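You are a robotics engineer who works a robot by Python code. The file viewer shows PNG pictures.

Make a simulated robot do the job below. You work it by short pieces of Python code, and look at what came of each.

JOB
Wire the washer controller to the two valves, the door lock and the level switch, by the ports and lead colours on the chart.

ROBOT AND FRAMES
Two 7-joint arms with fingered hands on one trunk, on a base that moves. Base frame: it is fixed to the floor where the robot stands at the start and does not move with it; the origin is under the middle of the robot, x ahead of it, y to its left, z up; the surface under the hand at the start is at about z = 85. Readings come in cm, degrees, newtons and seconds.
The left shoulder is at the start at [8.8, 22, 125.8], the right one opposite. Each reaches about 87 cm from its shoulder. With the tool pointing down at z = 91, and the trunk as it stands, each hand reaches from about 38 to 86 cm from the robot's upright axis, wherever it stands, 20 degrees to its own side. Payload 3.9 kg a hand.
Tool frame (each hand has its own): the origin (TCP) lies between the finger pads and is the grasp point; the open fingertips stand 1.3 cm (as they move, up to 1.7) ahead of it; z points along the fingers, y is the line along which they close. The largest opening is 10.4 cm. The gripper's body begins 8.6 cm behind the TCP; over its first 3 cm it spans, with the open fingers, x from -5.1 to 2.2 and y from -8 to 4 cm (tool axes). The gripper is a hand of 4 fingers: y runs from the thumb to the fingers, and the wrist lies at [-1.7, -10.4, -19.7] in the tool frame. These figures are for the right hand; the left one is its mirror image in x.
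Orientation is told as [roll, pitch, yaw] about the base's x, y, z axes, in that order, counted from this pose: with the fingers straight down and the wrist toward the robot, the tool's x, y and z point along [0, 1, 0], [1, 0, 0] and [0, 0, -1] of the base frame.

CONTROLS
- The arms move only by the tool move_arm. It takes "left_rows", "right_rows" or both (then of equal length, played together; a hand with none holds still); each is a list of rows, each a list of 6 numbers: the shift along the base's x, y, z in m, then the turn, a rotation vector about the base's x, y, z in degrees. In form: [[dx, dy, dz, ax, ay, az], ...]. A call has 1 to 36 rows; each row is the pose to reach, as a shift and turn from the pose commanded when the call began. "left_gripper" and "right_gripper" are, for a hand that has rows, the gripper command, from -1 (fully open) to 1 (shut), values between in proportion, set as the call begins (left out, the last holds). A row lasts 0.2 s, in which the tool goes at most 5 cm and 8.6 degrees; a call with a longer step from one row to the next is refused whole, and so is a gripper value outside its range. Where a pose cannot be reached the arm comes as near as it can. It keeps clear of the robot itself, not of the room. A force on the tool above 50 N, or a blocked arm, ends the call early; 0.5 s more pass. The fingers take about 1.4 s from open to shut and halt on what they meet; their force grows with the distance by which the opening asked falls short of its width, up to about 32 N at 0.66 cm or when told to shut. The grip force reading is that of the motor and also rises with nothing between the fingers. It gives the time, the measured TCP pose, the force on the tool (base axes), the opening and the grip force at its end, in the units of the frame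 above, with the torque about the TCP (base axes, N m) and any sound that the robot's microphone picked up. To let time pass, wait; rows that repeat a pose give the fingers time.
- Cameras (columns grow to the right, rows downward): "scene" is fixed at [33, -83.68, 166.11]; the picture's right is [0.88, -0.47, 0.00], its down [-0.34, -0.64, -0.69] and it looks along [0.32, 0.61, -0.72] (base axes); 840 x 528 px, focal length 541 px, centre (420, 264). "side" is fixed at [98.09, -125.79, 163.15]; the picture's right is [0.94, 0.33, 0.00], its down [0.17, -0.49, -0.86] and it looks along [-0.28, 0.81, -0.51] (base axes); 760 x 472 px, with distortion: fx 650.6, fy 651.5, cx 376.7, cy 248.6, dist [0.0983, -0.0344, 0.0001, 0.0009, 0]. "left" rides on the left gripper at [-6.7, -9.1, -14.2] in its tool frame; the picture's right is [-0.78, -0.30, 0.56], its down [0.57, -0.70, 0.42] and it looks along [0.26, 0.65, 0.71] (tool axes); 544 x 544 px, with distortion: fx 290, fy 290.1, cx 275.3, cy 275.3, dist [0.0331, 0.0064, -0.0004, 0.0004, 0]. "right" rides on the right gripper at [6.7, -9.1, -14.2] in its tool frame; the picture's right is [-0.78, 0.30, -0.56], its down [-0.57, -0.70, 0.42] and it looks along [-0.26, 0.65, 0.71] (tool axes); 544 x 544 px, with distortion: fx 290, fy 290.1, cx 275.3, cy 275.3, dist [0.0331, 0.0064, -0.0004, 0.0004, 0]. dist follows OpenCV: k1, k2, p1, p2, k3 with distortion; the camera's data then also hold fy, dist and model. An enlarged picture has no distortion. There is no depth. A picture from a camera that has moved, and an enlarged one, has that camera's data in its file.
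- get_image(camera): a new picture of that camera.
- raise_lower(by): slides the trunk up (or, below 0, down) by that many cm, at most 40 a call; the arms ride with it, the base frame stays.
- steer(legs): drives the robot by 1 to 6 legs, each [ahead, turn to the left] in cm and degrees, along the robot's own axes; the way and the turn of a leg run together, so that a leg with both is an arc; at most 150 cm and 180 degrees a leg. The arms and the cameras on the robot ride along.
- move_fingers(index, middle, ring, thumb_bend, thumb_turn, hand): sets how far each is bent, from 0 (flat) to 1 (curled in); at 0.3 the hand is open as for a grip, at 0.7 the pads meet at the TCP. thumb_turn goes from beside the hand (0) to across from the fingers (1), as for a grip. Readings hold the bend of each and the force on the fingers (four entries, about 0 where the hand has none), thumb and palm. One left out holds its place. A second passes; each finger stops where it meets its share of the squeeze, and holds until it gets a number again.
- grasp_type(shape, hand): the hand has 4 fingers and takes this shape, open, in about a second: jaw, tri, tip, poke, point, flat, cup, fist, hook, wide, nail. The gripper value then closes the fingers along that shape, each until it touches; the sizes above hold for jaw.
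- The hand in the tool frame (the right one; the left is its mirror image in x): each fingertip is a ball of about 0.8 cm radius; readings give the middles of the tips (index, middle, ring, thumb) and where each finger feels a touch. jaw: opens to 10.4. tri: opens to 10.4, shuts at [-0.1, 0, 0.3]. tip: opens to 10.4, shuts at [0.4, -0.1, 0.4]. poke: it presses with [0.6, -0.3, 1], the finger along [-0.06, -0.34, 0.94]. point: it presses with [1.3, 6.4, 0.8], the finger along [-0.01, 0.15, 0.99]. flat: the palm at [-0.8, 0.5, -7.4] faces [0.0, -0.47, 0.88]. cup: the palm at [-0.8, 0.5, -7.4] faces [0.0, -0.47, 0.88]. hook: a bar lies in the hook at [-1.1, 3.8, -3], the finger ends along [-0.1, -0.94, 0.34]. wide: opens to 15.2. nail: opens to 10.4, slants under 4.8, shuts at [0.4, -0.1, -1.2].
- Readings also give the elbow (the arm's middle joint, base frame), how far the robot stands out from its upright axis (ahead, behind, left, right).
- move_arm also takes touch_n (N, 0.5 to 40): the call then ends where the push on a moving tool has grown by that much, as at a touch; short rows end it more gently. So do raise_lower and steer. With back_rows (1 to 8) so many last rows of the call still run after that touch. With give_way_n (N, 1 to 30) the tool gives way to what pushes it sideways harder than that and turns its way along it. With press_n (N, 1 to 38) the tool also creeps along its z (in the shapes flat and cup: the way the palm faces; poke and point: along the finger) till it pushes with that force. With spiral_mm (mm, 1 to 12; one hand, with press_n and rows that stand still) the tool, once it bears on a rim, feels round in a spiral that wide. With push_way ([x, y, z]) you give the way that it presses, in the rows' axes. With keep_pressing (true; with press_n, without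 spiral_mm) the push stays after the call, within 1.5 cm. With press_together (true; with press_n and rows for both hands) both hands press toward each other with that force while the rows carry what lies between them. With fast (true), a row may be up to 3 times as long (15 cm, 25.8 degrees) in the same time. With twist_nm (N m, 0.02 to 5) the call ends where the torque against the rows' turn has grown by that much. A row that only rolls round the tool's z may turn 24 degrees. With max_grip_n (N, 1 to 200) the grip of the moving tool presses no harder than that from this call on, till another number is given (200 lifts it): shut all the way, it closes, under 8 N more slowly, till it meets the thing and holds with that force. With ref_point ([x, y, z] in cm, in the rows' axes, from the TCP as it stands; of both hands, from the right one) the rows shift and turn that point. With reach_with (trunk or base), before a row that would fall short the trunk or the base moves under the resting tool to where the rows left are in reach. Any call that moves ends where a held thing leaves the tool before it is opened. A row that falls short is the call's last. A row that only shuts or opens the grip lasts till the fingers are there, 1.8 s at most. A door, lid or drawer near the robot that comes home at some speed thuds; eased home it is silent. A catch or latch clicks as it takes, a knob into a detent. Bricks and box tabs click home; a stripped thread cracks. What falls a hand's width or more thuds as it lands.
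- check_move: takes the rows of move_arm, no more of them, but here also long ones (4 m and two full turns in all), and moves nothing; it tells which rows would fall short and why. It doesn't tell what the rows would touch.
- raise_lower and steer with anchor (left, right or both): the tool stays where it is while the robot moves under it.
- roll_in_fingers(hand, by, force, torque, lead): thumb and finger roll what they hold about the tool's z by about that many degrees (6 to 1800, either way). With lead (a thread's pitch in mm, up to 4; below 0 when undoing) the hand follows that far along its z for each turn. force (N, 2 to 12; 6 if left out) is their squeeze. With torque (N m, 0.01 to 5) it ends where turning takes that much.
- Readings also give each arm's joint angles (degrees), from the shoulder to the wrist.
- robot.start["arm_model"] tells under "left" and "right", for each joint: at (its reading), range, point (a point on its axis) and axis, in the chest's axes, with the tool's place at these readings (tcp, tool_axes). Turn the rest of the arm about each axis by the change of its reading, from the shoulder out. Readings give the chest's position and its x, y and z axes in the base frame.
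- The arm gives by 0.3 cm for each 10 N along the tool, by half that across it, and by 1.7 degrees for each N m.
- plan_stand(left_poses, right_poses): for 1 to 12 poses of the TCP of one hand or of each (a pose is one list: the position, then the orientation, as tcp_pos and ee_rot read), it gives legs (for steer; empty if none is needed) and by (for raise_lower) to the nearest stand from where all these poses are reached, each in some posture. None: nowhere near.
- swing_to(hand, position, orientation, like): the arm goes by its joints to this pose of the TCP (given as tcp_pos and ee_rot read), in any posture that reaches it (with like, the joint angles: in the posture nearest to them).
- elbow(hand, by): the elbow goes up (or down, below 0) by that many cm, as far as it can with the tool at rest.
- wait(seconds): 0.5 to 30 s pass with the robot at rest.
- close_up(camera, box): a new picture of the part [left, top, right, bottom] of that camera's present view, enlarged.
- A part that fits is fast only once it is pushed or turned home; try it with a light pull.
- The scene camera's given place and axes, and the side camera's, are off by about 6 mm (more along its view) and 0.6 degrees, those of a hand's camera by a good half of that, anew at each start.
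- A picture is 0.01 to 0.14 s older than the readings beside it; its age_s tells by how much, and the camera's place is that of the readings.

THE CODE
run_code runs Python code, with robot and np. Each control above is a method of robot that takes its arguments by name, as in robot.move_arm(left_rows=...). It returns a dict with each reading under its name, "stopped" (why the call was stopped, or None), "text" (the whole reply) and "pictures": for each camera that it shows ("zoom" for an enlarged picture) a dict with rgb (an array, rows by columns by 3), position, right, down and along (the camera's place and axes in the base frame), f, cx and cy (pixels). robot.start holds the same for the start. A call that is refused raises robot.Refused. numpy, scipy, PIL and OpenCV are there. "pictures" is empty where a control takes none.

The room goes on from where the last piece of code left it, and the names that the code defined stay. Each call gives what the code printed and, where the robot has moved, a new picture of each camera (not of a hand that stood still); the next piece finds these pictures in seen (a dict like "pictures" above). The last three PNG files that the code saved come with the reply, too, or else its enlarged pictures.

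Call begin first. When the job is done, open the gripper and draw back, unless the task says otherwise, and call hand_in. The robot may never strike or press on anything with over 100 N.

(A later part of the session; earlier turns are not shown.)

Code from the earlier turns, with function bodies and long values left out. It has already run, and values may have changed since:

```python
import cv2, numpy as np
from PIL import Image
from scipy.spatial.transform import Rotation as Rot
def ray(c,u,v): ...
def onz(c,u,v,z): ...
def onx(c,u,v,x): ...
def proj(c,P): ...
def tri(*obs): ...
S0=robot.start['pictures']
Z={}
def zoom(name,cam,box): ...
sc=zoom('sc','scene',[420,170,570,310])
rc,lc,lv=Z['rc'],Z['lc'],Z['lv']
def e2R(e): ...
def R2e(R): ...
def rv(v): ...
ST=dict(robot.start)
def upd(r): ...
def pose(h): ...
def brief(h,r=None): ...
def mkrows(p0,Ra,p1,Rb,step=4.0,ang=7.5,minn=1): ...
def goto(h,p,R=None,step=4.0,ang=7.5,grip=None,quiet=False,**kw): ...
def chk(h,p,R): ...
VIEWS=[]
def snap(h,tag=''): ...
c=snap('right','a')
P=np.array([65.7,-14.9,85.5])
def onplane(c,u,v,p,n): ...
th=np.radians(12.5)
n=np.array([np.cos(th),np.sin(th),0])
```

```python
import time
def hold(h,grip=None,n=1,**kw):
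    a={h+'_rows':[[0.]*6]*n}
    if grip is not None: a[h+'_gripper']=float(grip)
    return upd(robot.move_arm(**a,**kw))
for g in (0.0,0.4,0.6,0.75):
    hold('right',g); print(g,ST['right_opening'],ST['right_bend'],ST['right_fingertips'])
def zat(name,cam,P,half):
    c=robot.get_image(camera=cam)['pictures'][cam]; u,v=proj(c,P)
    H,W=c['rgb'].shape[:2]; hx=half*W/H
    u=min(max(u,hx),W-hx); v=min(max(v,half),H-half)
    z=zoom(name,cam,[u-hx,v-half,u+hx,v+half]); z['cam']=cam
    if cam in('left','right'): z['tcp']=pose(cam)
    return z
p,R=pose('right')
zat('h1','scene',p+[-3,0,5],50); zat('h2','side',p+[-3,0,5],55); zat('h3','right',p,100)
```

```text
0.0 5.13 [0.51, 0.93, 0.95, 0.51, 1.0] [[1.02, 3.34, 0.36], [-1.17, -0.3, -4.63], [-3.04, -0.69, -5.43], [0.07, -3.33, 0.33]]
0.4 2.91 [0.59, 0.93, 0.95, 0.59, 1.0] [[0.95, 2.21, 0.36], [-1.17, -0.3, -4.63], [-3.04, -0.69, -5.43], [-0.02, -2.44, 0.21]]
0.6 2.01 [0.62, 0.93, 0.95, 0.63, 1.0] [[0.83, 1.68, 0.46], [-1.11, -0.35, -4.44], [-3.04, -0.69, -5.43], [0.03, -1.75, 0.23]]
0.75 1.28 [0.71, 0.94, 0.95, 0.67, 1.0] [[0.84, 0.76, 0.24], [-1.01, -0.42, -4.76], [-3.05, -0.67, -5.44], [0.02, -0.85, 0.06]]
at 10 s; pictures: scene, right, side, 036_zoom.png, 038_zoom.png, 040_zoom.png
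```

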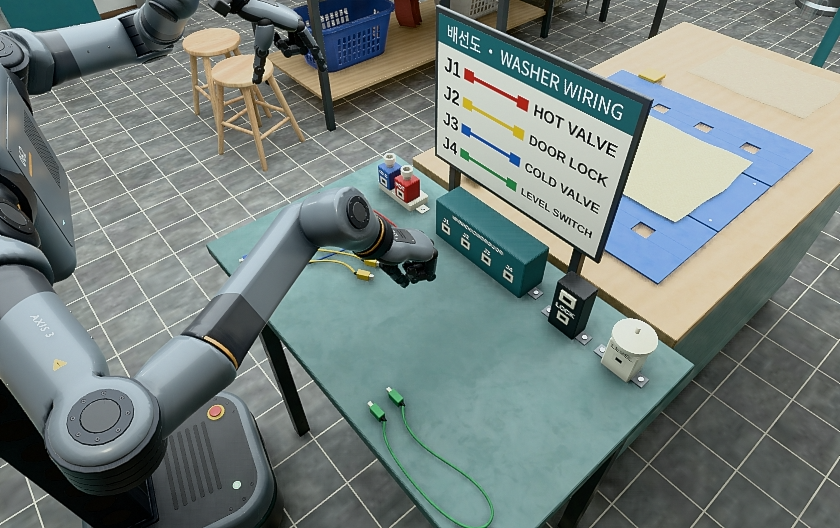

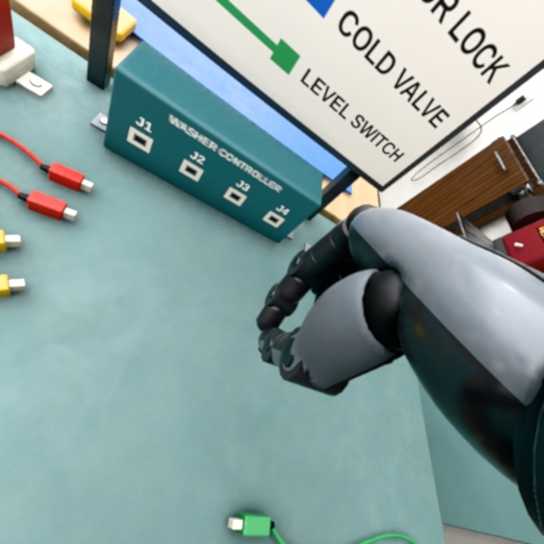

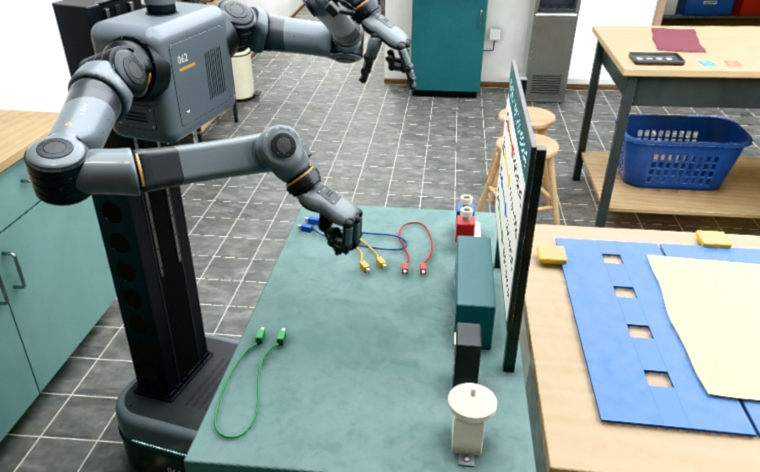

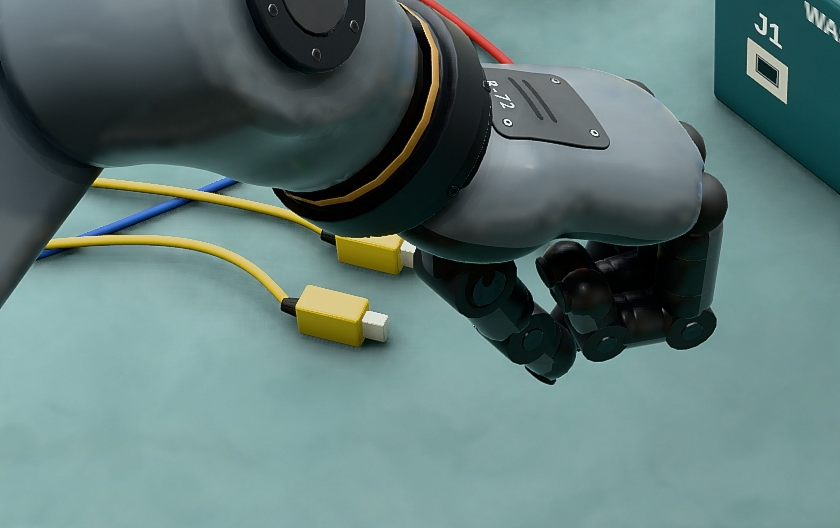

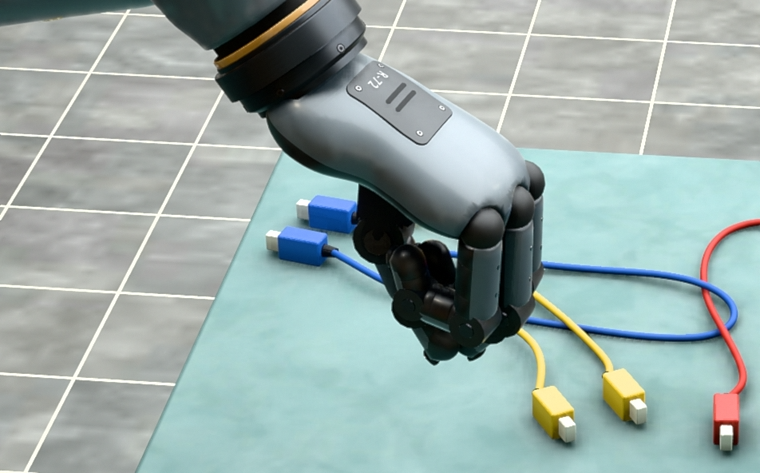

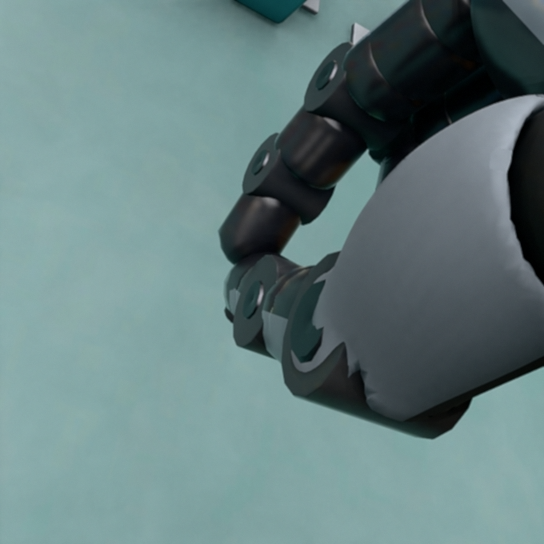

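```python
hold('right',0.3)
s=S0['scene']; sd=S0['side']
print('leg foot',onz(s,303,432,0),'table corners',onz(s,207,243,85),onz(s,695,367,85),onz(s,385,155,85), 'near edge',onz(s,435,527,85),onz(s,560,520,85))
print('side corners',onz(sd,303,204,85),onz(sd,185,458,85))
print('base',[onz(s,u,v,z) for u,v in[(240,397),(275,470),(270,520)] for z in (20,28)])
print('lock',onz(Z['sl'],261,218,88.3),'level',onz(Z['sl'],471,378,88.3),'J4',onz(Z['sl'],54,62,88.3))
def gframe(h,theta=15,u=(0.84,3.15,0.15)):
    s=1 if h=='right' else -1
    u=np.array([s*u[0],u[1],u[2]],float); u/=np.linalg.norm(u)
    w0=np.array([0,0,1.]); w0-=u*(w0@u); w0/=np.linalg.norm(w0)
    a0=np.cross(u,w0)*s
    t=np.radians(theta)
    a=a0*np.cos(t)+w0*np.sin(t); w=-a0*np.sin(t)+w0*np.cos(t)
    return np.stack([a,np.cross(-w,a),-w],1)   # columns: nose, left, up (tool frame)
def Rplug(heading): return rv([0,0,heading])
def Rtool(h,heading,theta=15): return Rplug(heading)@gframe(h,theta).T
for h in('right','left'):
    print(h,R2e(Rtool(h,12.5)))
PORT0={'COLD':[72,10,88.3],'HOT':[73.3,4,88.3],'J1':[76.6,-11.6,88.3],'J2':[77.9,-17.5,88.3],'J3':[79.2,-23.4,88.3],'J4':[80.5,-29.3,88.3],'LOCK':[83,-43,88.3],'LEVEL':[85,-56,88.3]}
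for k,P in PORT0.items():
    for h in('right','left'):
        print(k,h,chk(h,np.array(P)-[2,0.4,0],Rtool(h,12.5)).replace('\n',' | '))
```

```text
leg foot [37.89  6.71  0.  ] table corners [31.89 11.32 85.  ] [100.05 -60.33  85.  ] [79.51 22.42 85.  ] near edge [ 47.   -61.97  85.  ] [ 63.18 -69.54  85.  ]
side corners [29.52 12.54 85.  ] [ 48.14 -69.91  85.  ]
base [array([24.35, 15.51, 20.  ]), array([24.82, 10.08, 28.  ]), array([ 26.79, -11.11,  20.  ]), array([ 27.13, -15.08,  28.  ]), array([ 21.64, -23.11,  20.  ]), array([ 22.26, -26.43,  28.  ])]
lock [ 84.32 -42.53  88.3 ] level [ 86.92 -54.2   88.3 ] J4 [ 81.31 -29.45  88.3 ]
right [ 15.16   1.36 -92.6 ]
left [-15.16   1.36 117.6 ]
COLD right right hand would fall short: row 5 (row 5: the arm is stretched; short by 6.6 cm and 15.0 degrees; no clear posture reaches the last pose from here; it does with the base 20.0 cm ahead and 0.0 to the left; with reach_with the robot looks for a place from which the rows are in reach) | right fingertips at the last pose, as now bent (base frame): [[71.1, 7.1, 87.8], [68.0, 10.0, 92.2], [66.0, 10.4, 92.5], [70.5, 12.3, 87.8]]
COLD left left hand would fall short: row 6 (row 6: the arm is stretched; short by 2.5 cm and 9.0 degrees; the last pose is in reach with the trunk moved by -15.0 cm; with reach_with the robot looks for a place from which the rows are in reach) | left fingertips at the last pose, as now bent (base frame): [[68.3, 15.3, 88.3], [68.0, 8.3, 92.5], [66.3, 7.0, 92.9], [72.7, 4.2, 88.5]]
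HOT right right hand would fall short: row 5 (row 5: the arm is stretched; short by 4.7 cm and 11.0 degrees; no clear posture reaches the last pose from here; it does with the base 20.0 cm ahead and 0.0 to the left; with reach_with the robot looks for a place from which the rows are in reach) | right fingertips at the last pose, as now bent (base frame): [[72.4, 1.1, 87.8], [69.3, 4.0, 92.2], [67.3, 4.4, 92.5], [71.8, 6.3, 87.8]]
HOT left left hand would fall short: row 6 (row 6: the arm is stretched; short by 5.5 cm and 18.0 degrees; no clear posture reaches the last pose from here; it does with the base 10.0 cm ahead and 0.0 to the left and the trunk moved by -15.0; with reach_with the robot looks for a place from which the rows are in reach) | left fingertips at the last pose, as now bent (base frame): [[69.6, 9.3, 88.3], [69.3, 2.3, 92.5], [67.6, 1.0, 92.9], [74.0, -1.8, 88.5]]
J1 right right hand would fall short: row 5 (row 5: the arm is stretched; short by 1.4 cm and 5.0 degrees; the last pose is in reach with the trunk moved by -5.0 cm; with reach_with the robot looks for a place from which the rows are in reach) | right fingertips at the last pose, as now bent (base frame): [[75.7, -14.5, 87.8], [72.6, -11.6, 92.2], [70.6, -11.2, 92.5], [75.1, -9.3, 87.8]]
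J1 left left hand would fall short: row 5, 6 (row 5: the arm is stretched; short by 6.9 cm and 19.0 degrees; no clear posture reaches the last pose from here; it does with the base 45.0 cm ahead and 0.0 to the left; with reach_with the robot looks for a place from which the rows are in reach) | left fingertips at the last pose, as now bent (base frame): [[72.9, -6.3, 88.3], [72.6, -13.3, 92.5], [70.9, -14.6, 92.9], [77.3, -17.4, 88.5]]
J2 right right hand would fall short: row 5 (row 5: the arm is stretched; short by 1.2 cm and 4.0 degrees; the last pose is in reach with the trunk moved by -5.0 cm; with reach_with the robot looks for a place from which the rows are in reach) | right fingertips at the last pose, as now bent (base frame): [[77.0, -20.4, 87.8], [73.9, -17.5, 92.2], [71.9, -17.1, 92.5], [76.4, -15.2, 87.8]]
J2 left left hand would fall short: row 4, 5, 6 (row 4: the arm would meet the robot's body; short by 2.2 cm and 5.0 degrees; no clear posture reaches the last pose from here; with reach_with the robot looks for a place from which the rows are in reach) | left fingertips at the last pose, as now bent (base frame): [[74.2, -12.2, 88.3], [73.9, -19.2, 92.5], [72.2, -20.5, 92.9], [78.6, -23.3, 88.5]]
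J3 right right hand would fall short: row 5 (row 5: the arm is stretched; short by 1.2 cm and 5.0 degrees; the last pose is in reach with the trunk moved by -5.0 cm; with reach_with the robot looks for a place from which the rows are in reach) | right fingertips at the last pose, as now bent (base frame): [[78.3, -26.3, 87.8], [75.2, -23.4, 92.2], [73.2, -23.0, 92.5], [77.7, -21.1, 87.8]]
J3 left left hand would fall short: row 4, 5, 6 (row 4: the arm would meet the robot's body; short by 4.9 cm and 12.0 degrees; no clear posture reaches the last pose from here; with reach_with the robot looks for a place from which the rows are in reach) | left fingertips at the last pose, as now bent (base frame): [[75.5, -18.1, 88.3], [75.2, -25.1, 92.5], [73.5, -26.4, 92.9], [79.9, -29.2, 88.5]]
J4 right right hand would fall short: row 5 (row 5: the arm is stretched; short by 1.6 cm and 6.0 degrees; the last pose is in reach with the trunk moved by -10.0 cm; with reach_with the robot looks for a place from which the rows are in reach) | right fingertips at the last pose, as now bent (base frame): [[79.6, -32.2, 87.8], [76.5, -29.3, 92.2], [74.5, -28.9, 92.5], [79.0, -27.0, 87.8]]
J4 left left hand would fall short: row 4, 5, 6 (row 4: the arm would meet the robot's body; short by 7.7 cm and 16.0 degrees; no clear posture reaches the last pose from here; with reach_with the robot looks for a place from which the rows are in reach) | left fingertips at the last pose, as now bent (base frame): [[76.8, -24.0, 88.3], [76.5, -31.0, 92.5], [74.8, -32.3, 92.9], [81.2, -35.1, 88.5]]
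LOCK right right hand would fall short: row 5 (row 5: the arm is stretched; short by 4.4 cm and 15.0 degrees; no clear posture reaches the last pose from here; it does with the base 10.0 cm ahead and 0.0 to the left and the trunk moved by -15.0; with reach_with the robot looks for a place from which the rows are in reach) | right fingertips at the last pose, as now bent (base frame): [[82.1, -45.9, 87.8], [79.0, -43.0, 92.2], [77.0, -42.6, 92.5], [81.5, -40.7, 87.8]]
LOCK left left hand would fall short: row 3, 4, 5, 6 (row 3: the arm is stretched; short by 3.5 cm and 6.0 degrees; no clear posture reaches the last pose from here; with reach_with the robot looks for a place from which the rows are in reach) | left fingertips at the last pose, as now bent (base frame): [[79.3, -37.7, 88.3], [79.0, -44.7, 92.5], [77.3, -46.0, 92.9], [83.7, -48.8, 88.5]]
LEVEL right right hand would fall short: row 4, 5 (row 4: the arm is stretched; short by 2.0 cm and 5.0 degrees; no clear posture reaches the last pose from here; it does with the base 20.0 cm ahead and 0.0 to the left; with reach_with the robot looks for a place from which the rows are in reach) | right fingertips at the last pose, as now bent (base frame): [[84.1, -58.9, 87.8], [81.0, -56.0, 92.2], [79.0, -55.6, 92.5], [83.5, -53.7, 87.8]]
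LEVEL left left hand would fall short: row 3, 4, 5, 6, 7 (row 3: the arm would meet the robot's body; short by 3.0 cm and 4.0 degrees; no clear posture reaches the last pose from here; with reach_with the robot looks for a place from which the rows are in reach) | left fingertips at the last pose, as now bent (base frame): [[81.3, -50.7, 88.3], [81.0, -57.7, 92.5], [79.3, -59.0, 92.9], [85.7, -61.8, 88.5]]
at 11 s; pictures: scene, right, side
```

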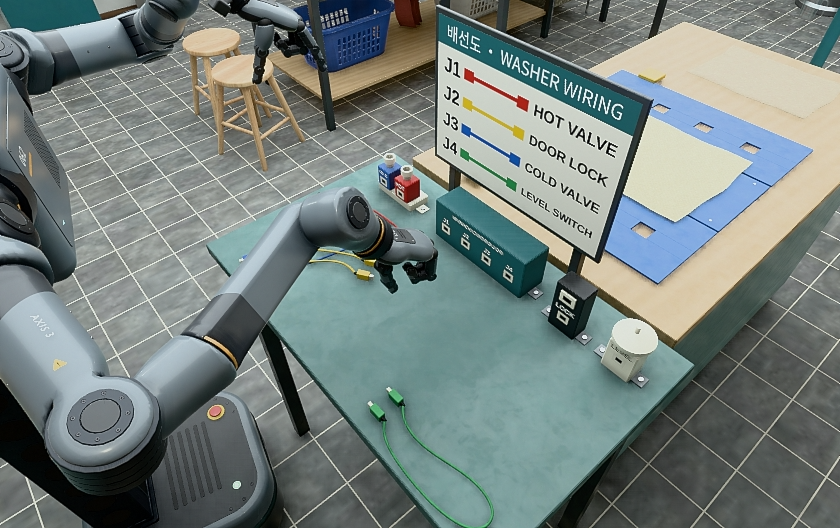

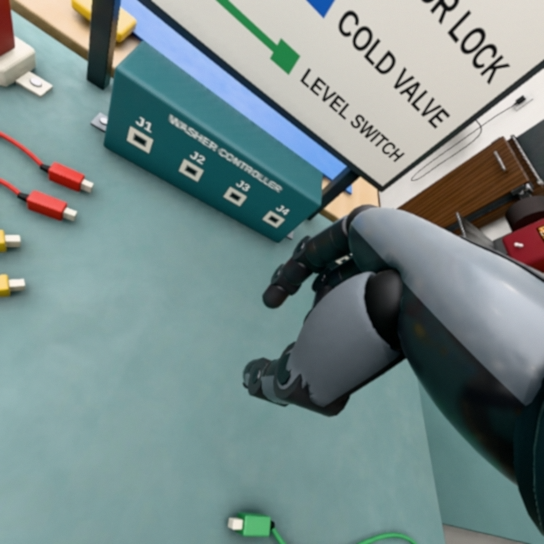

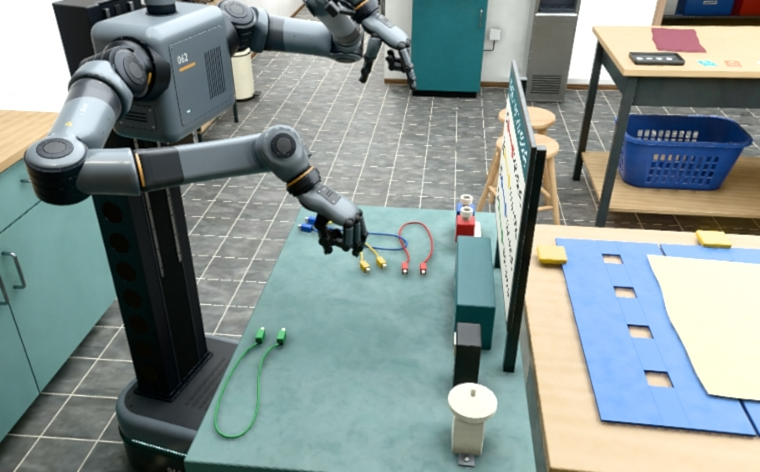

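```python
from scipy.optimize import least_squares
AM=robot.start['arm_model']
def fk(h,q,full=False):
    m=AM[h]; R=np.eye(3); t=np.zeros(3); pts=[]
    for i in range(7):
        p=np.array(m['point'][i]); ax=np.array(m['axis'][i]); ax=ax/np.linalg.norm(ax)
        pts.append(R@p+t)
        Ri=rv(ax*(q[i]-m['at'][i])); t=R@(p-Ri@p)+t; R=R@Ri
    P=R@np.array(m['tcp'])+t; Rt=R@np.array(m['tool_axes']).T
    return (P,Rt,pts) if full else (P,Rt)
def chest():
    return np.array(ST['chest position']),np.array(ST['chest axes']).T
cp,cR=chest()
P,Rt=fk('right',ST['right_joint angles']); print(cp+cR@P,R2e(cR@Rt),pose('right')[0])
def ik(h,P,R,base,q0=None,tries=1):
    # base: x,y,heading,chest z
    Rb=rv([0,0,base[2]]); Pc=Rb.T@(np.array(P)-[base[0],base[1],base[3]]); Rc=Rb.T@R
    rg=np.array(AM[h]['range']); lo=rg[:,0]+3; hi=rg[:,1]-3; lo[3]=15
    best=None
    for k in range(tries):
        qs=np.array(q0 if q0 is not None else [35,60,-25,100,45,-60,50],float)
        if k: qs=qs+np.random.randn(7)*45
        qs=np.clip(qs,lo+1,hi-1)
        def f(q):
            p,r=fk(h,q); return np.r_[p-Pc,np.degrees(Rot.from_matrix(r@Rc.T).as_rotvec())*0.5,(q-qs)*0.001]
        s=least_squares(f,qs,bounds=(lo,hi),max_nfev=60)
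        e=np.linalg.norm(s.fun[:6])
        if best is None or e<best[0]: best=(e,s.x)
        if e<0.1: break
    return best
t0=time.time()
for h,P in (('right',[60,-20,86]),('left',[60,0,86])):
    for hd in range(-180,180,30):
        e,q=ik(h,P,Rtool(h,hd),[0,0,0,120],tries=3)
        print(h,hd,round(e,1),q.round(0),(fk(h,q,True)[2][3]+[0,0,120]).round(0))
print(time.time()-t0)
```

```text
[ 57.79 -29.95 100.25] [ 0.05 -0.03 -0.01] [ 57.64 -30.04 100.27]
right -180 0.0 [ 44.  41. -32.  71.  92. -84. -48.] [ 29. -37. 107.]
right -150 0.0 [  57.   28.  -32.   46.   86. -104.  -79.] [ 34. -30. 109.]
right -120 0.6 [  72.   18.  -53.   21.   91. -110. -113.] [ 37. -22. 114.]
right -90 0.5 [  77.   14.  -78.   21.  100. -112. -138.] [ 37. -19. 115.]
right -60 0.0 [  75.   25.  -81.   50.   91. -112. -149.] [ 37. -25. 115.]
right -30 0.0 [  70.   33.  -80.   74.   73. -112. -165.] [ 36. -30. 114.]
right 0 0.0 [  30.   -5.  -14.   74.  -34. -112.  122.] [ 24. -17.  96.]
right 30 0.0 [  30.   30.  -43.   98.    4. -105.  122.] [ 24. -33.  99.]
right 60 0.0 [ 23.  39. -40. 107.   8. -85.  98.] [ 20. -38.  99.]
right 90 0.0 [ 20.  48. -36. 110.  25. -65.  70.] [ 19. -42. 102.]
right 120 0.0 [ 25.  55. -36. 105.  55. -53.  31.] [ 20. -44. 105.]
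right 150 0.0 [ 31.  48. -28.  90.  80. -66. -15.] [ 24. -41. 105.]
left -180 0.0 [ 51.  23. -40.  70.  81. -75. -32.] [ 33.  28. 105.]
left -150 0.0 [ 43.  32. -46.  90.  63. -60.   9.] [ 29.  33. 104.]
left -120 0.0 [ 38.  32. -50.  99.  33. -61.  52.] [ 27.  34. 101.]
left -90 0.0 [ 35.  25. -53.  98.  11. -77.  84.] [26. 30. 99.]
left -60 0.0 [ 39.  15. -55.  90.   2. -96. 111.] [28. 25. 99.]
left -30 0.0 [  45.    4.  -54.   74.    3. -111.  135.] [ 29.  19. 101.]
left 0 0.9 [  52.  -20.  -23.   40.  -21. -112.  148.] [ 28.   8. 104.]
left 30 3.8 [  72.  -20.   -6.   15.   -8. -112.  169.] [ 32.   6. 112.]
left 60 12.0 [  97.  -20.  144.   28. -127. -100.  169.] [ 33.   6. 118.]
left 90 4.2 [  80.   -3.  -63.   21.   91. -108. -121.] [ 35.  11. 115.]
left 120 2.9 [  77.    1.  -50.   21.   91. -101.  -98.] [ 36.  13. 115.]
left 150 0.0 [ 67.   6. -32.  33.  79. -94. -71.] [ 36.  18. 111.]
10.6736900806427
at 11 s; pictures: none, as the robot has not moved
```

```python
def ikm(h,P,R,base,tries=2,q0=None):
    Rb=rv([0,0,base[2]]); Pc=Rb.T@(np.array(P)-[base[0],base[1],base[3]]); Rc=Rb.T@R
    rg=np.array(AM[h]['range']); lo=rg[:,0].copy(); hi=rg[:,1].copy(); lo[3]=10
    mid=(lo+hi)/2; hw=(hi-lo)/2
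    best=None
    seeds=[[40,30,-40,70,0,-95,125],[60,60,-10,70,-20,-95,130],[70,30,-80,50,90,-110,-150]] if q0 is None else [q0]
    for qs in seeds[:tries]:
        def f(q):
            p,r=fk(h,q); m=hw-np.abs(q-mid)
            return np.r_[p-Pc,np.degrees(Rot.from_matrix(r@Rc.T).as_rotvec())*0.5,0.3*np.exp(-m/15)]
        s=least_squares(f,np.array(qs,float),bounds=(lo,hi),max_nfev=40)
        e=np.linalg.norm(s.fun[:6]); m=(hw-np.abs(s.x-mid)).min()
        sc_=m if e<0.2 else -e
        if best is None or sc_>best[0]: best=(sc_,s.x)
    return best
t0=time.time()
for D in (64,):
  for bh in (0,-20):
    for cz in (120,135):
        for lat in (0,-15,-30,-45):
            m,q=ikm('right',[D-1.5,lat,88.5],Rtool('right',0),[0,0,bh,cz],tries=1)
            print(D,bh,cz,lat,round(m,1),q.round(0),(fk('right',q,True)[2][3]+[0,0,cz]).round(0))
print(time.time()-t0)
```

```text
64 0 120 0 0.0 [  69.    0.  -65.   50.   40. -115.  167.] [ 34. -14. 110.]
64 0 120 -15 2.1 [  65.   31.  -73.   82.   51. -113.  170.] [ 35. -30. 111.]
64 0 120 -30 13.2 [  35.   -7.    8.   73.  -47. -102.  106.] [ 26. -17.  98.]
64 0 120 -45 12.6 [  30.   27.  -10.   75.   -8. -102.  113.] [ 25. -33.  99.]
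64 0 135 0 -1.7 [  73.  -15. -119.   21.   88.  -84.  168.] [ 31.  -7. 124.]
64 0 135 -15 16.5 [ 41.   2. -41.  46.  -2. -99. 149.] [ 28. -19. 114.]
64 0 135 -30 21.0 [ 31.  15. -30.  59.  -7. -94. 137.] [ 25. -27. 112.]
64 0 135 -45 31.9 [ 30.  32. -32.  57.   6. -83. 131.] [ 25. -35. 115.]
64 -20 120 0 -3.8 [ 93. -23. -99.  31.  80. -94. 163.] [ 29.  -2. 116.]
64 -20 120 -15 13.2 [ 84.  -3. -91.  46.  64. -98. 159.] [ 35. -10. 115.]
64 -20 120 -30 18.7 [ 77.  19. -86.  63.  55. -95. 153.] [ 37. -22. 115.]
64 -20 120 -45 23.6 [ 64.  26. -64.  56.  33. -91. 133.] [ 35. -27. 110.]
64 -20 135 0 -7.7 [  75.  -23. -107.   31.   69.  -81.  168.] [ 28.  -4. 125.]
64 -20 135 -15 -2.7 [  75.  -20. -126.   21.   88.  -75.  158.] [ 29.  -6. 124.]
64 -20 135 -30 -0.4 [  72.   -7. -125.   22.   85.  -69.  149.] [ 33. -11. 123.]
64 -20 135 -45 -0.8 [  70.    6. -127.   21.   87.  -59.  139.] [ 35. -17. 123.]
3.9933998584747314
at 11 s; pictures: none, as the robot has not moved
```

```python
sq={'rL':((470,75),(178,7)),'rR':((523,103),(274,84)),'yL':((468,105),(162,52)),'yR':((518,132),(253,121)),'bL':((466,130),(153,94)),'bR':((514,159),(235,150)),'gL':((465,154),(144,128)),'gR':((510,184),(220,173))}
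LM={}
for k,(a_,b_) in sq.items():
    LM[k]=tri((S0['scene'],*a_),(S0['right'],*b_))[0]
LM.update({k:np.array(v,float) for k,v in {'COLD':[72.3,9.3,88],'HOT':[73.5,3.5,88],'J1':[76.9,-11.5,88.2],'J2':[78.2,-17.4,88.2],'J3':[79.5,-23.3,88.2],'J4':[80.8,-29.3,88.2],'LOCK':[83.9,-42.6,88.2],'LEVEL':[86.5,-54.3,88.2]}.items()})
print(LM)
PORTS=['COLD','HOT','J1','J2','J3','J4','LOCK','LEVEL']
NN=np.array([np.cos(np.radians(12.5)),np.sin(np.radians(12.5)),0]); LL=np.array([-NN[1],NN[0],0]); UP=np.array([0,0,1.])
def quadarea(c,P,w,h):
    Q=proj(c,[P+LL*a*w/2+UP*b*h/2 for a,b in((1,1),(1,-1),(-1,-1),(-1,1))]); return abs(cv2.contourArea(Q.astype(np.float32)))
def det_port(z,P,k):
    im=z['rgb'].astype(np.float32); g=cv2.GaussianBlur(im.min(2),(0,0),1.2)
    A=quadarea(z,P,1.44,0.99); u0=proj(z,P); best=None
    hi=np.percentile(g,97); lo=np.percentile(g,1)
    m=(g<lo+(hi-lo)*0.70).astype(np.uint8)
    kk=max(3,int(np.sqrt(A)*0.08)|1)
    m=cv2.morphologyEx(m,cv2.MORPH_CLOSE,np.ones((3,3),np.uint8))
    cs,hh=cv2.findContours(m,cv2.RETR_CCOMP,cv2.CHAIN_APPROX_NONE)
    for c_,h_ in zip(cs,hh[0] if hh is not None else []):
        if h_[3]>=0: continue
        a=cv2.contourArea(c_)
        if not 0.55*A<a<1.5*A: continue
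        if a/cv2.contourArea(cv2.convexHull(c_))<0.9: continue
        M=cv2.moments(c_); p=np.array([M['m10'],M['m01']])/M['m00']
        if g[int(p[1]),int(p[0])]>lo+(hi-lo)*0.35: continue
        d=np.linalg.norm(p-u0)
        if best is None or d<best[0]: best=(d,p,a/A)
    return None if best is None else best[1]
def det_sq(z,P,k):
    hsv=cv2.cvtColor(cv2.GaussianBlur(z['rgb'],(0,0),1.2),cv2.COLOR_RGB2HSV); H=hsv[...,0].astype(int); S=hsv[...,1]; V=hsv[...,2]
    h0={'r':1,'y':25,'b':109,'g':69}[k[0]]; dh=np.minimum(abs(H-h0),180-abs(H-h0))
    m=((dh<12)&(S>105)&(V>70)).astype(np.uint8)
    A=quadarea(z,P,2.6,2.6); u0=proj(z,P)
    dt=cv2.distanceTransform(m,cv2.DIST_L2,5); r=int(dt.max()*0.5)
    if r<3: return None
    m=cv2.morphologyEx(m,cv2.MORPH_OPEN,cv2.getStructuringElement(cv2.MORPH_ELLIPSE,(2*r+1,2*r+1)))
    cs,_=cv2.findContours(m,cv2.RETR_EXTERNAL,cv2.CHAIN_APPROX_NONE); best=None
    for c_ in cs:
        a=cv2.contourArea(c_)
        if not 0.6*A<a<1.6*A: continue
        x,y,w,h=cv2.boundingRect(c_)
        if x<2 or y<2 or x+w>m.shape[1]-2 or y+h>m.shape[0]-2: continue
        M=cv2.moments(c_); p=np.array([M['m10'],M['m01']])/M['m00']; d=np.linalg.norm(p-u0)
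        if best is None or d<best[0]: best=(d,p)
    return None if best is None else best[1]
OBS=[]; NV=[0]
def survey(cam,names=None,save=None):
    c=robot.get_image(camera=cam)['pictures'][cam]; H,W=c['rgb'].shape[:2]; tiles=[]; NV[0]+=1; got=[]
    for k in (names or LM):
        P=LM[k]; dep=(P-c['position'])@c['along']
        if dep<5: continue
        v=c['position']-P
        if -(v@NN)/np.linalg.norm(v)<0.25: continue
        u,v=proj(c,P)
        if not(12<u<W-12 and 12<v<H-12): continue
        half=min(3.6*c['f']/dep,H/2-1); hx=half*W/H
        u=min(max(u,hx),W-hx); v=min(max(v,half),H-half)
        z=robot.close_up(camera=cam,box=[float(u-hx),float(v-half),float(u+hx),float(v+half)])['pictures']['zoom']
        p=(det_port if k in PORTS else det_sq)(z,P,k)
        t=z['rgb'].copy()
        if p is not None:
            OBS.append(dict(cam=cam,k=k,view=NV[0],xy=np.array([(p[0]+0.5-z['cx'])/z['f'],(p[1]+0.5-z['cy'])/z.get('fy',z['f'])]),pos=np.array(z['position']),R=np.stack([z['right'],z['down'],z['along']],1)))
            cv2.drawMarker(t,(int(p[0]),int(p[1])),(255,0,255),cv2.MARKER_CROSS,40,4); got.append(k)
        tiles.append(cv2.resize(t,(int(100*W/H),100),interpolation=cv2.INTER_AREA))
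    print(cam,NV[0],got,len(tiles))
    return tiles
def sheet(rows,name='sheet.png',W=1000):
    out=[];line=[];w=0
    for t in [t for r in rows for t in r]:
        if w+t.shape[1]>W: out.append(line);line=[];w=0
        line.append(t);w+=t.shape[1]
    out.append(line)
    Image.fromarray(np.vstack([np.hstack(l+[np.zeros((l[0].shape[0],W-sum(t.shape[1] for t in l),3),np.uint8)]) for l in out if l])).save(name)
sheet([survey('scene'),survey('right'),survey('left')])
```

```text
{'rL': array([ 84.77,  -6.05, 118.4 ]), 'rR': array([ 87.19, -19.06, 118.85]), 'yL': array([ 85.19,  -5.51, 112.3 ]), 'yR': array([ 86.93, -19.22, 113.22]), 'bL': array([ 84.89,  -5.89, 106.81]), 'bR': array([ 86.98, -19.19, 107.42]), 'gL': array([ 84.97,  -5.93, 100.88]), 'gR': array([ 87.03, -19.09, 101.67]), 'COLD': array([72.3,  9.3, 88. ]), 'HOT': array([73.5,  3.5, 88. ]), 'J1': array([ 76.9, -11.5,  88.2]), 'J2': array([ 78.2, -17.4,  88.2]), 'J3': array([ 79.5, -23.3,  88.2]), 'J4': array([ 80.8, -29.3,  88.2]), 'LOCK': array([ 83.9, -42.6,  88.2]), 'LEVEL': array([ 86.5, -54.3,  88.2])}
scene 1 ['rL', 'rR', 'yL', 'yR', 'bL', 'bR', 'gL', 'gR', 'COLD', 'HOT', 'J1', 'J2', 'J3', 'J4', 'LOCK'] 16
right 2 ['gR', 'J1', 'J2', 'J3', 'J4'] 7
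left 3 ['rL', 'yL', 'bL', 'bR', 'gL', 'gR', 'HOT', 'J1', 'J2', 'J3', 'J4'] 12
at 11 s; pictures: sheet.png
```

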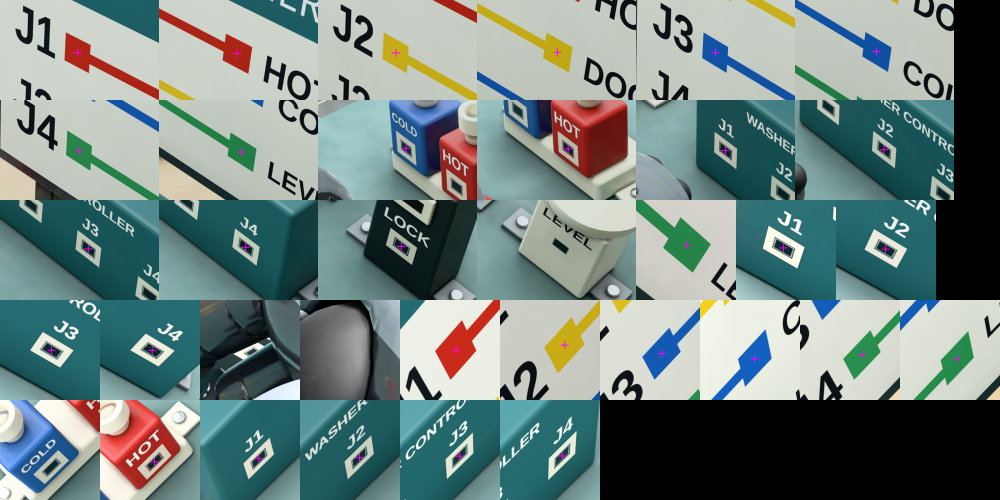

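```python
import inspect
def det_port(z,P,k):
    im=z['rgb'].astype(np.float32); g=cv2.GaussianBlur(im.min(2),(0,0),1.2)
    A=quadarea(z,P,1.44,0.99); u0=proj(z,P); best=None
    hi=np.percentile(g,97); lo=np.percentile(g,1)
    for fr in (0.7,0.78,0.62):
        m=(g<lo+(hi-lo)*fr).astype(np.uint8)
        m=cv2.morphologyEx(m,cv2.MORPH_CLOSE,np.ones((3,3),np.uint8))
        cs,hh=cv2.findContours(m,cv2.RETR_CCOMP,cv2.CHAIN_APPROX_NONE)
        for c_,h_ in zip(cs,hh[0] if hh is not None else []):
            if h_[3]>=0: continue
            a=cv2.contourArea(c_)
            if not (0.4 if k=='LEVEL' else 0.6)*A<a<1.5*A: continue
            if a/cv2.contourArea(cv2.convexHull(c_))<0.9: continue
            M=cv2.moments(c_); p=np.array([M['m10'],M['m01']])/M['m00']
            if g[int(p[1]),int(p[0])]>lo+(hi-lo)*0.35: continue
            d=np.linalg.norm(p-u0)
            if best is None or d<best[0]: best=(d,p,a/A)
        if best is not None: break
    return None if best is None else best[1]
T=[]
for p,e in [([60,-36,100],[0,0,-30]),([58,-44,101],[10,0,-60]),([58,-46,104],[0,-20,-10]),([60,-32,106],[0,-30,10]),([58,-28,101],[0,0,45]),([60,-16,104],[0,-10,10])]:
    r=goto('right',p,e2R(e))
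    if r['stopped']: break
    T.append(survey('right'))
sheet(T)
```

```text
right t 11.9 pos [ 60.18 -35.9   99.89] rot [  0.2  -0.3 -30.2] F [ 0.8 -0.2  0.7] open 3.67 grip 0.2 stop None
right 4 ['J3', 'J4', 'LOCK', 'LEVEL'] 4
right t 13.5 pos [ 58.04 -44.2  100.78] rot [  9.9   0.  -59.9] F [0.1 1.1 0.8] open 3.67 grip 0.0 stop None
right 5 ['LOCK', 'LEVEL'] 2
right t 15.5 pos [ 58.03 -45.87 103.95] rot [ -0.3 -19.6  -9.6] F [-0.2  1.2  0.3] open 3.67 grip 0.1 stop None
right 6 ['gR', 'J3', 'J4', 'LOCK', 'LEVEL'] 5
right t 16.9 pos [ 59.84 -32.03 106.04] rot [  0.4 -30.1   9.5] F [-1.   0.4  0.1] open 3.67 grip 0.1 stop None
right 7 ['rR', 'yL', 'yR', 'bL', 'bR', 'gL', 'gR', 'J1', 'J2', 'J3', 'J4'] 14
right t 18.8 pos [ 58.2  -27.89 101.04] rot [-0.1  0.  45.2] F [ 0.6 -0.7 -0.3] open 3.67 grip 0.1 stop None
right 8 ['bL', 'bR', 'gL', 'COLD', 'HOT', 'J1', 'LOCK', 'LEVEL'] 13
right t 20.4 pos [ 59.81 -16.07 103.84] rot [  0.1 -10.1  10. ] F [0.2 0.2 0. ] open 3.67 grip 0.1 stop None
right 9 ['rR', 'yL', 'yR', 'bL', 'bR', 'gL', 'COLD', 'HOT', 'J1', 'J3', 'J4', 'LOCK', 'LEVEL'] 16
at 20 s; pictures: scene, right, side, sheet.png
```

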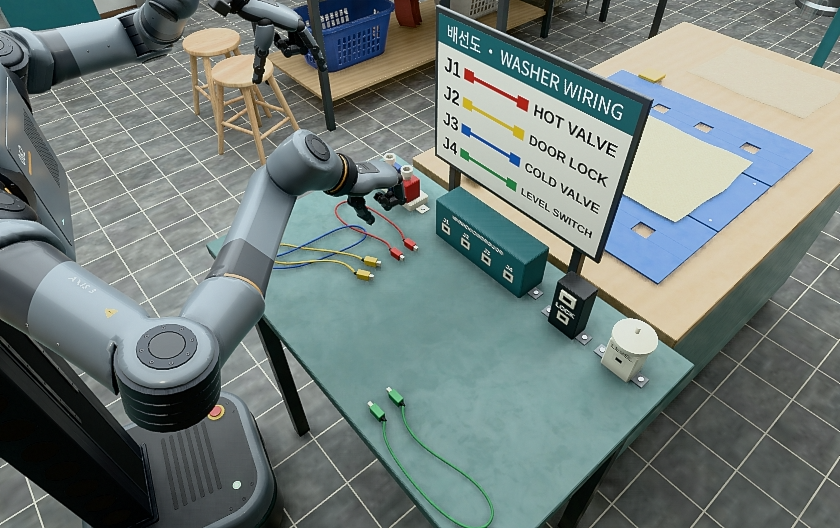

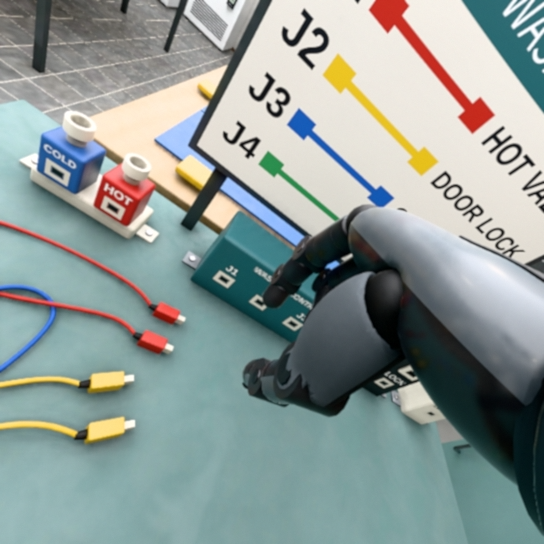

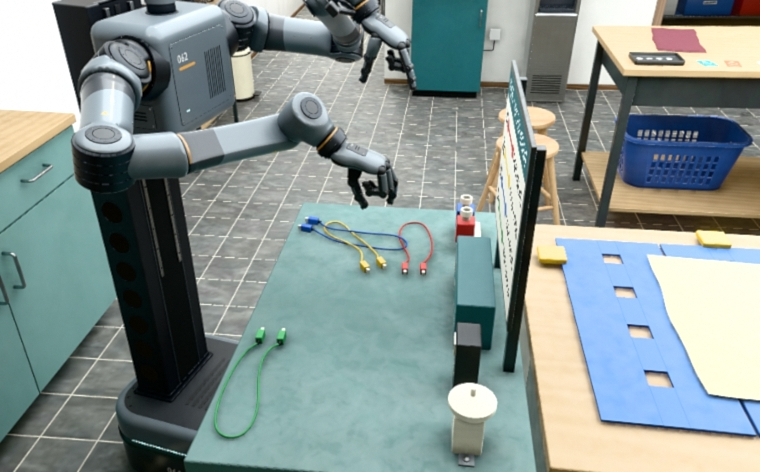

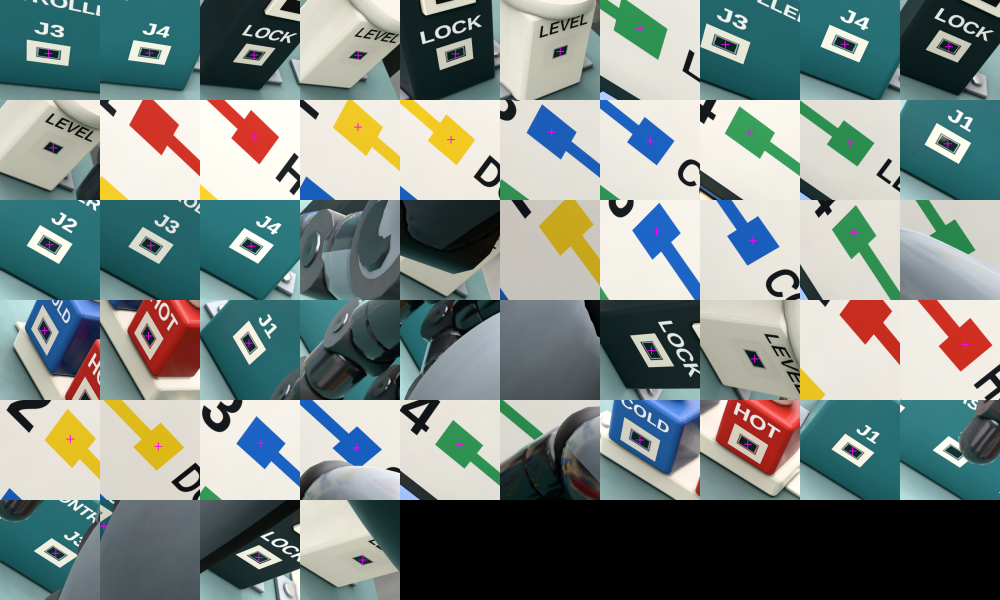

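```python
OBS[:]=[o for o in OBS if not(o['view']==9 and o['k']=='J4')]
goto('right',[52,-42,110],e2R([0,-10,10]))
T=[survey('right'),survey('scene',['LEVEL'])]
for p,e in [([58,6,104],[0,0,0]),([58,0,102],[0,0,30]),([58,-4,106],[0,-28,0]),([58,8,103],[0,0,-35]),([58,14,102],[-10,0,50])]:
    r=goto('left',p,e2R(e))
    if r['stopped']: break
    T.append(survey('left'))
sheet(T)
CAL={c:np.zeros(6) for c in('right','left','scene','side')}
def camfix(cam,pos,R,x=None):
    x=CAL[cam] if x is None else x
    return pos+R@x[:3], R@rv(x[3:])
def ba(obs,cams=('right','left','scene'),vs=0.05,verbose=True):
    ks=[k for k in LM if sum(o['k']==k for o in obs)>=2]; obs=[o for o in obs if o['k'] in ks]
    vws=sorted({o['view'] for o in obs if o['cam'] in('left','right')})
    def un(x):
        C={c:x[6*i:6*i+6] for i,c in enumerate(cams)}; n=6*len(cams)
        L={k:x[n+3*i:n+3*i+3] for i,k in enumerate(ks)}; n+=3*len(ks)
        V={v:x[n+3*i:n+3*i+3] for i,v in enumerate(vws)}
        return C,L,V
    def f(x,raw=False):
        C,L,V=un(x); r=[]; RC={c:rv(C[c][3:]) for c in cams}
        for o in obs:
            p=o['pos']+o['R']@C[o['cam']][:3]+V.get(o['view'],0); R=o['R']@RC[o['cam']]
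            q=R.T@(L[o['k']]-p); r+=list((q[:2]/q[2]-o['xy'])*q[2]/0.03)
        if raw: return np.array(r).reshape(-1,2)*0.03
        for c in cams: r+=list(C[c][:3]/0.5)+list(C[c][3:]/0.5)
        for v in vws: r+=list(V[v]/vs)
        return np.array(r)
    x0=np.r_[np.concatenate([CAL[c] for c in cams]),np.concatenate([LM[k] for k in ks]),np.zeros(3*len(vws))]
    s=least_squares(f,x0,loss='soft_l1',f_scale=2,max_nfev=40)
    C,L,V=un(s.x); res=f(s.x,True)
    if verbose:
        for c in cams: print(c,C[c],'rms',np.sqrt((res[[o['cam']==c for o in obs]]**2).mean()).round(3))
        for k in ks: print(k,L[k],'n,l',round(L[k]@NN,2),round(L[k]@LL,2))
        print({v:V[v] for v in vws})
        print([(o['view'],o['k'],np.linalg.norm(r).round(2)) for o,r in zip(obs,res) if np.linalg.norm(r)>0.12])
    return C,L,V
C,L,V=ba(OBS)
```

```text
right t 22.3 pos [ 52.39 -42.1  110.05] rot [  0.2 -10.3   9.9] F [0.1 0.2 0. ] open 3.67 grip 0.1 stop None
right 10 ['yR', 'bR', 'gL', 'gR', 'J1', 'J2', 'J3', 'J4', 'LOCK', 'LEVEL'] 11
scene 11 ['LEVEL'] 1
left t 23.8 pos [ 57.94   6.12 104.02] rot [0.1 0.1 0. ] F [ 0.7 -0.8  0.8] open 9.78 grip 0.1 stop None
left 12 ['bL', 'gL', 'COLD', 'HOT', 'J1', 'J2', 'J3'] 7
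left t 25.4 pos [ 58.14  -0.01 102.27] rot [ 0.  -0.2 30. ] F [-0.1 -0.5  0.1] open 9.78 grip 0.1 stop None
left 13 ['gL', 'COLD', 'HOT', 'J1'] 4
left t 27.0 pos [ 58.05  -4.15 105.68] rot [ -0.1 -28.   -0.1] F [ 0.5 -1.  -0.1] open 9.78 grip 0.1 stop None
left 14 ['rL', 'rR', 'yL', 'yR', 'bL', 'bR', 'gL', 'gR', 'HOT', 'J1', 'J2', 'J3', 'J4'] 14
left t 28.6 pos [ 58.     8.12 103.1 ] rot [ -0.2  -0.2 -35.2] F [-0.3 -0.1  0.1] open 9.78 grip 0.1 stop None
left 15 ['rL', 'yL', 'bL', 'bR', 'gL', 'gR', 'HOT', 'J1', 'J2', 'J3', 'J4', 'LOCK'] 13
left t 31.4 pos [ 58.    13.93 101.88] rot [-10.    0.3  50.2] F [ 0.3 -0.7  0.2] open 9.78 grip 0.0 stop None
left 16 ['COLD', 'HOT'] 2
right [-0.05 -0.08 -0.14 -0.01 -0.31 -0.21] rms 0.414
left [-0.2  -0.35 -0.16  0.12 -0.05  0.33] rms 0.014
scene [-0.18 -0.08 -0.9   0.14 -0.81  0.14] rms 0.015
rL [ 82.84  -6.17 119.36] n,l 79.54 -23.95
rR [ 85.63 -18.8  119.37] n,l 79.53 -36.88
yL [ 82.82  -6.16 113.68] n,l 79.53 -23.94
yR [ 85.62 -18.79 113.68] n,l 79.53 -36.88
bL [ 82.82  -6.16 107.98] n,l 79.52 -23.94
bR [ 85.66 -18.78 107.97] n,l 79.57 -36.87
gL [ 82.82  -6.16 102.28] n,l 79.52 -23.94
gR [ 85.64 -18.77 102.27] n,l 79.55 -36.87
COLD [71.08  9.68 89.05] n,l 71.49 -5.94
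HOT [72.43  3.63 89.06] n,l 71.5 -12.14
J1 [ 75.77 -11.39  89.07] n,l 71.51 -27.52
J2 [ 77.08 -17.24  89.07] n,l 71.52 -33.52
J3 [ 78.4  -23.09  89.06] n,l 71.54 -39.51
J4 [ 79.69 -28.93  89.08] n,l 71.54 -45.5
LOCK [ 82.63 -42.08  89.1 ] n,l 71.56 -58.97
LEVEL [ 85.27 -53.71  89.13] n,l 71.62 -70.89
{2: array([0.02, 0.02, 0.01]), 3: array([ 0.06, -0.01,  0.04]), 4: array([-0.  , -0.07,  0.07]), 5: array([-0.03,  0.09, -0.11]), 6: array([ 0.  , -0.16,  0.02]), 7: array([-0.  ,  0.01, -0.  ]), 8: array([0.03, 0.02, 0.01]), 9: array([-0.02,  0.07, -0.06]), 10: array([-0.03,  0.06,  0.04]), 12: array([ 0.02, -0.02,  0.05]), 13: array([ 0.01, -0.05,  0.01]), 14: array([ 0.01,  0.04, -0.1 ]), 15: array([ 0.02, -0.04,  0.01]), 16: array([-0.11, -0.02, -0.05])}
[(10, 'LEVEL', np.float64(4.41))]
at 31 s; pictures: scene, right, left, side, sheet.png
```

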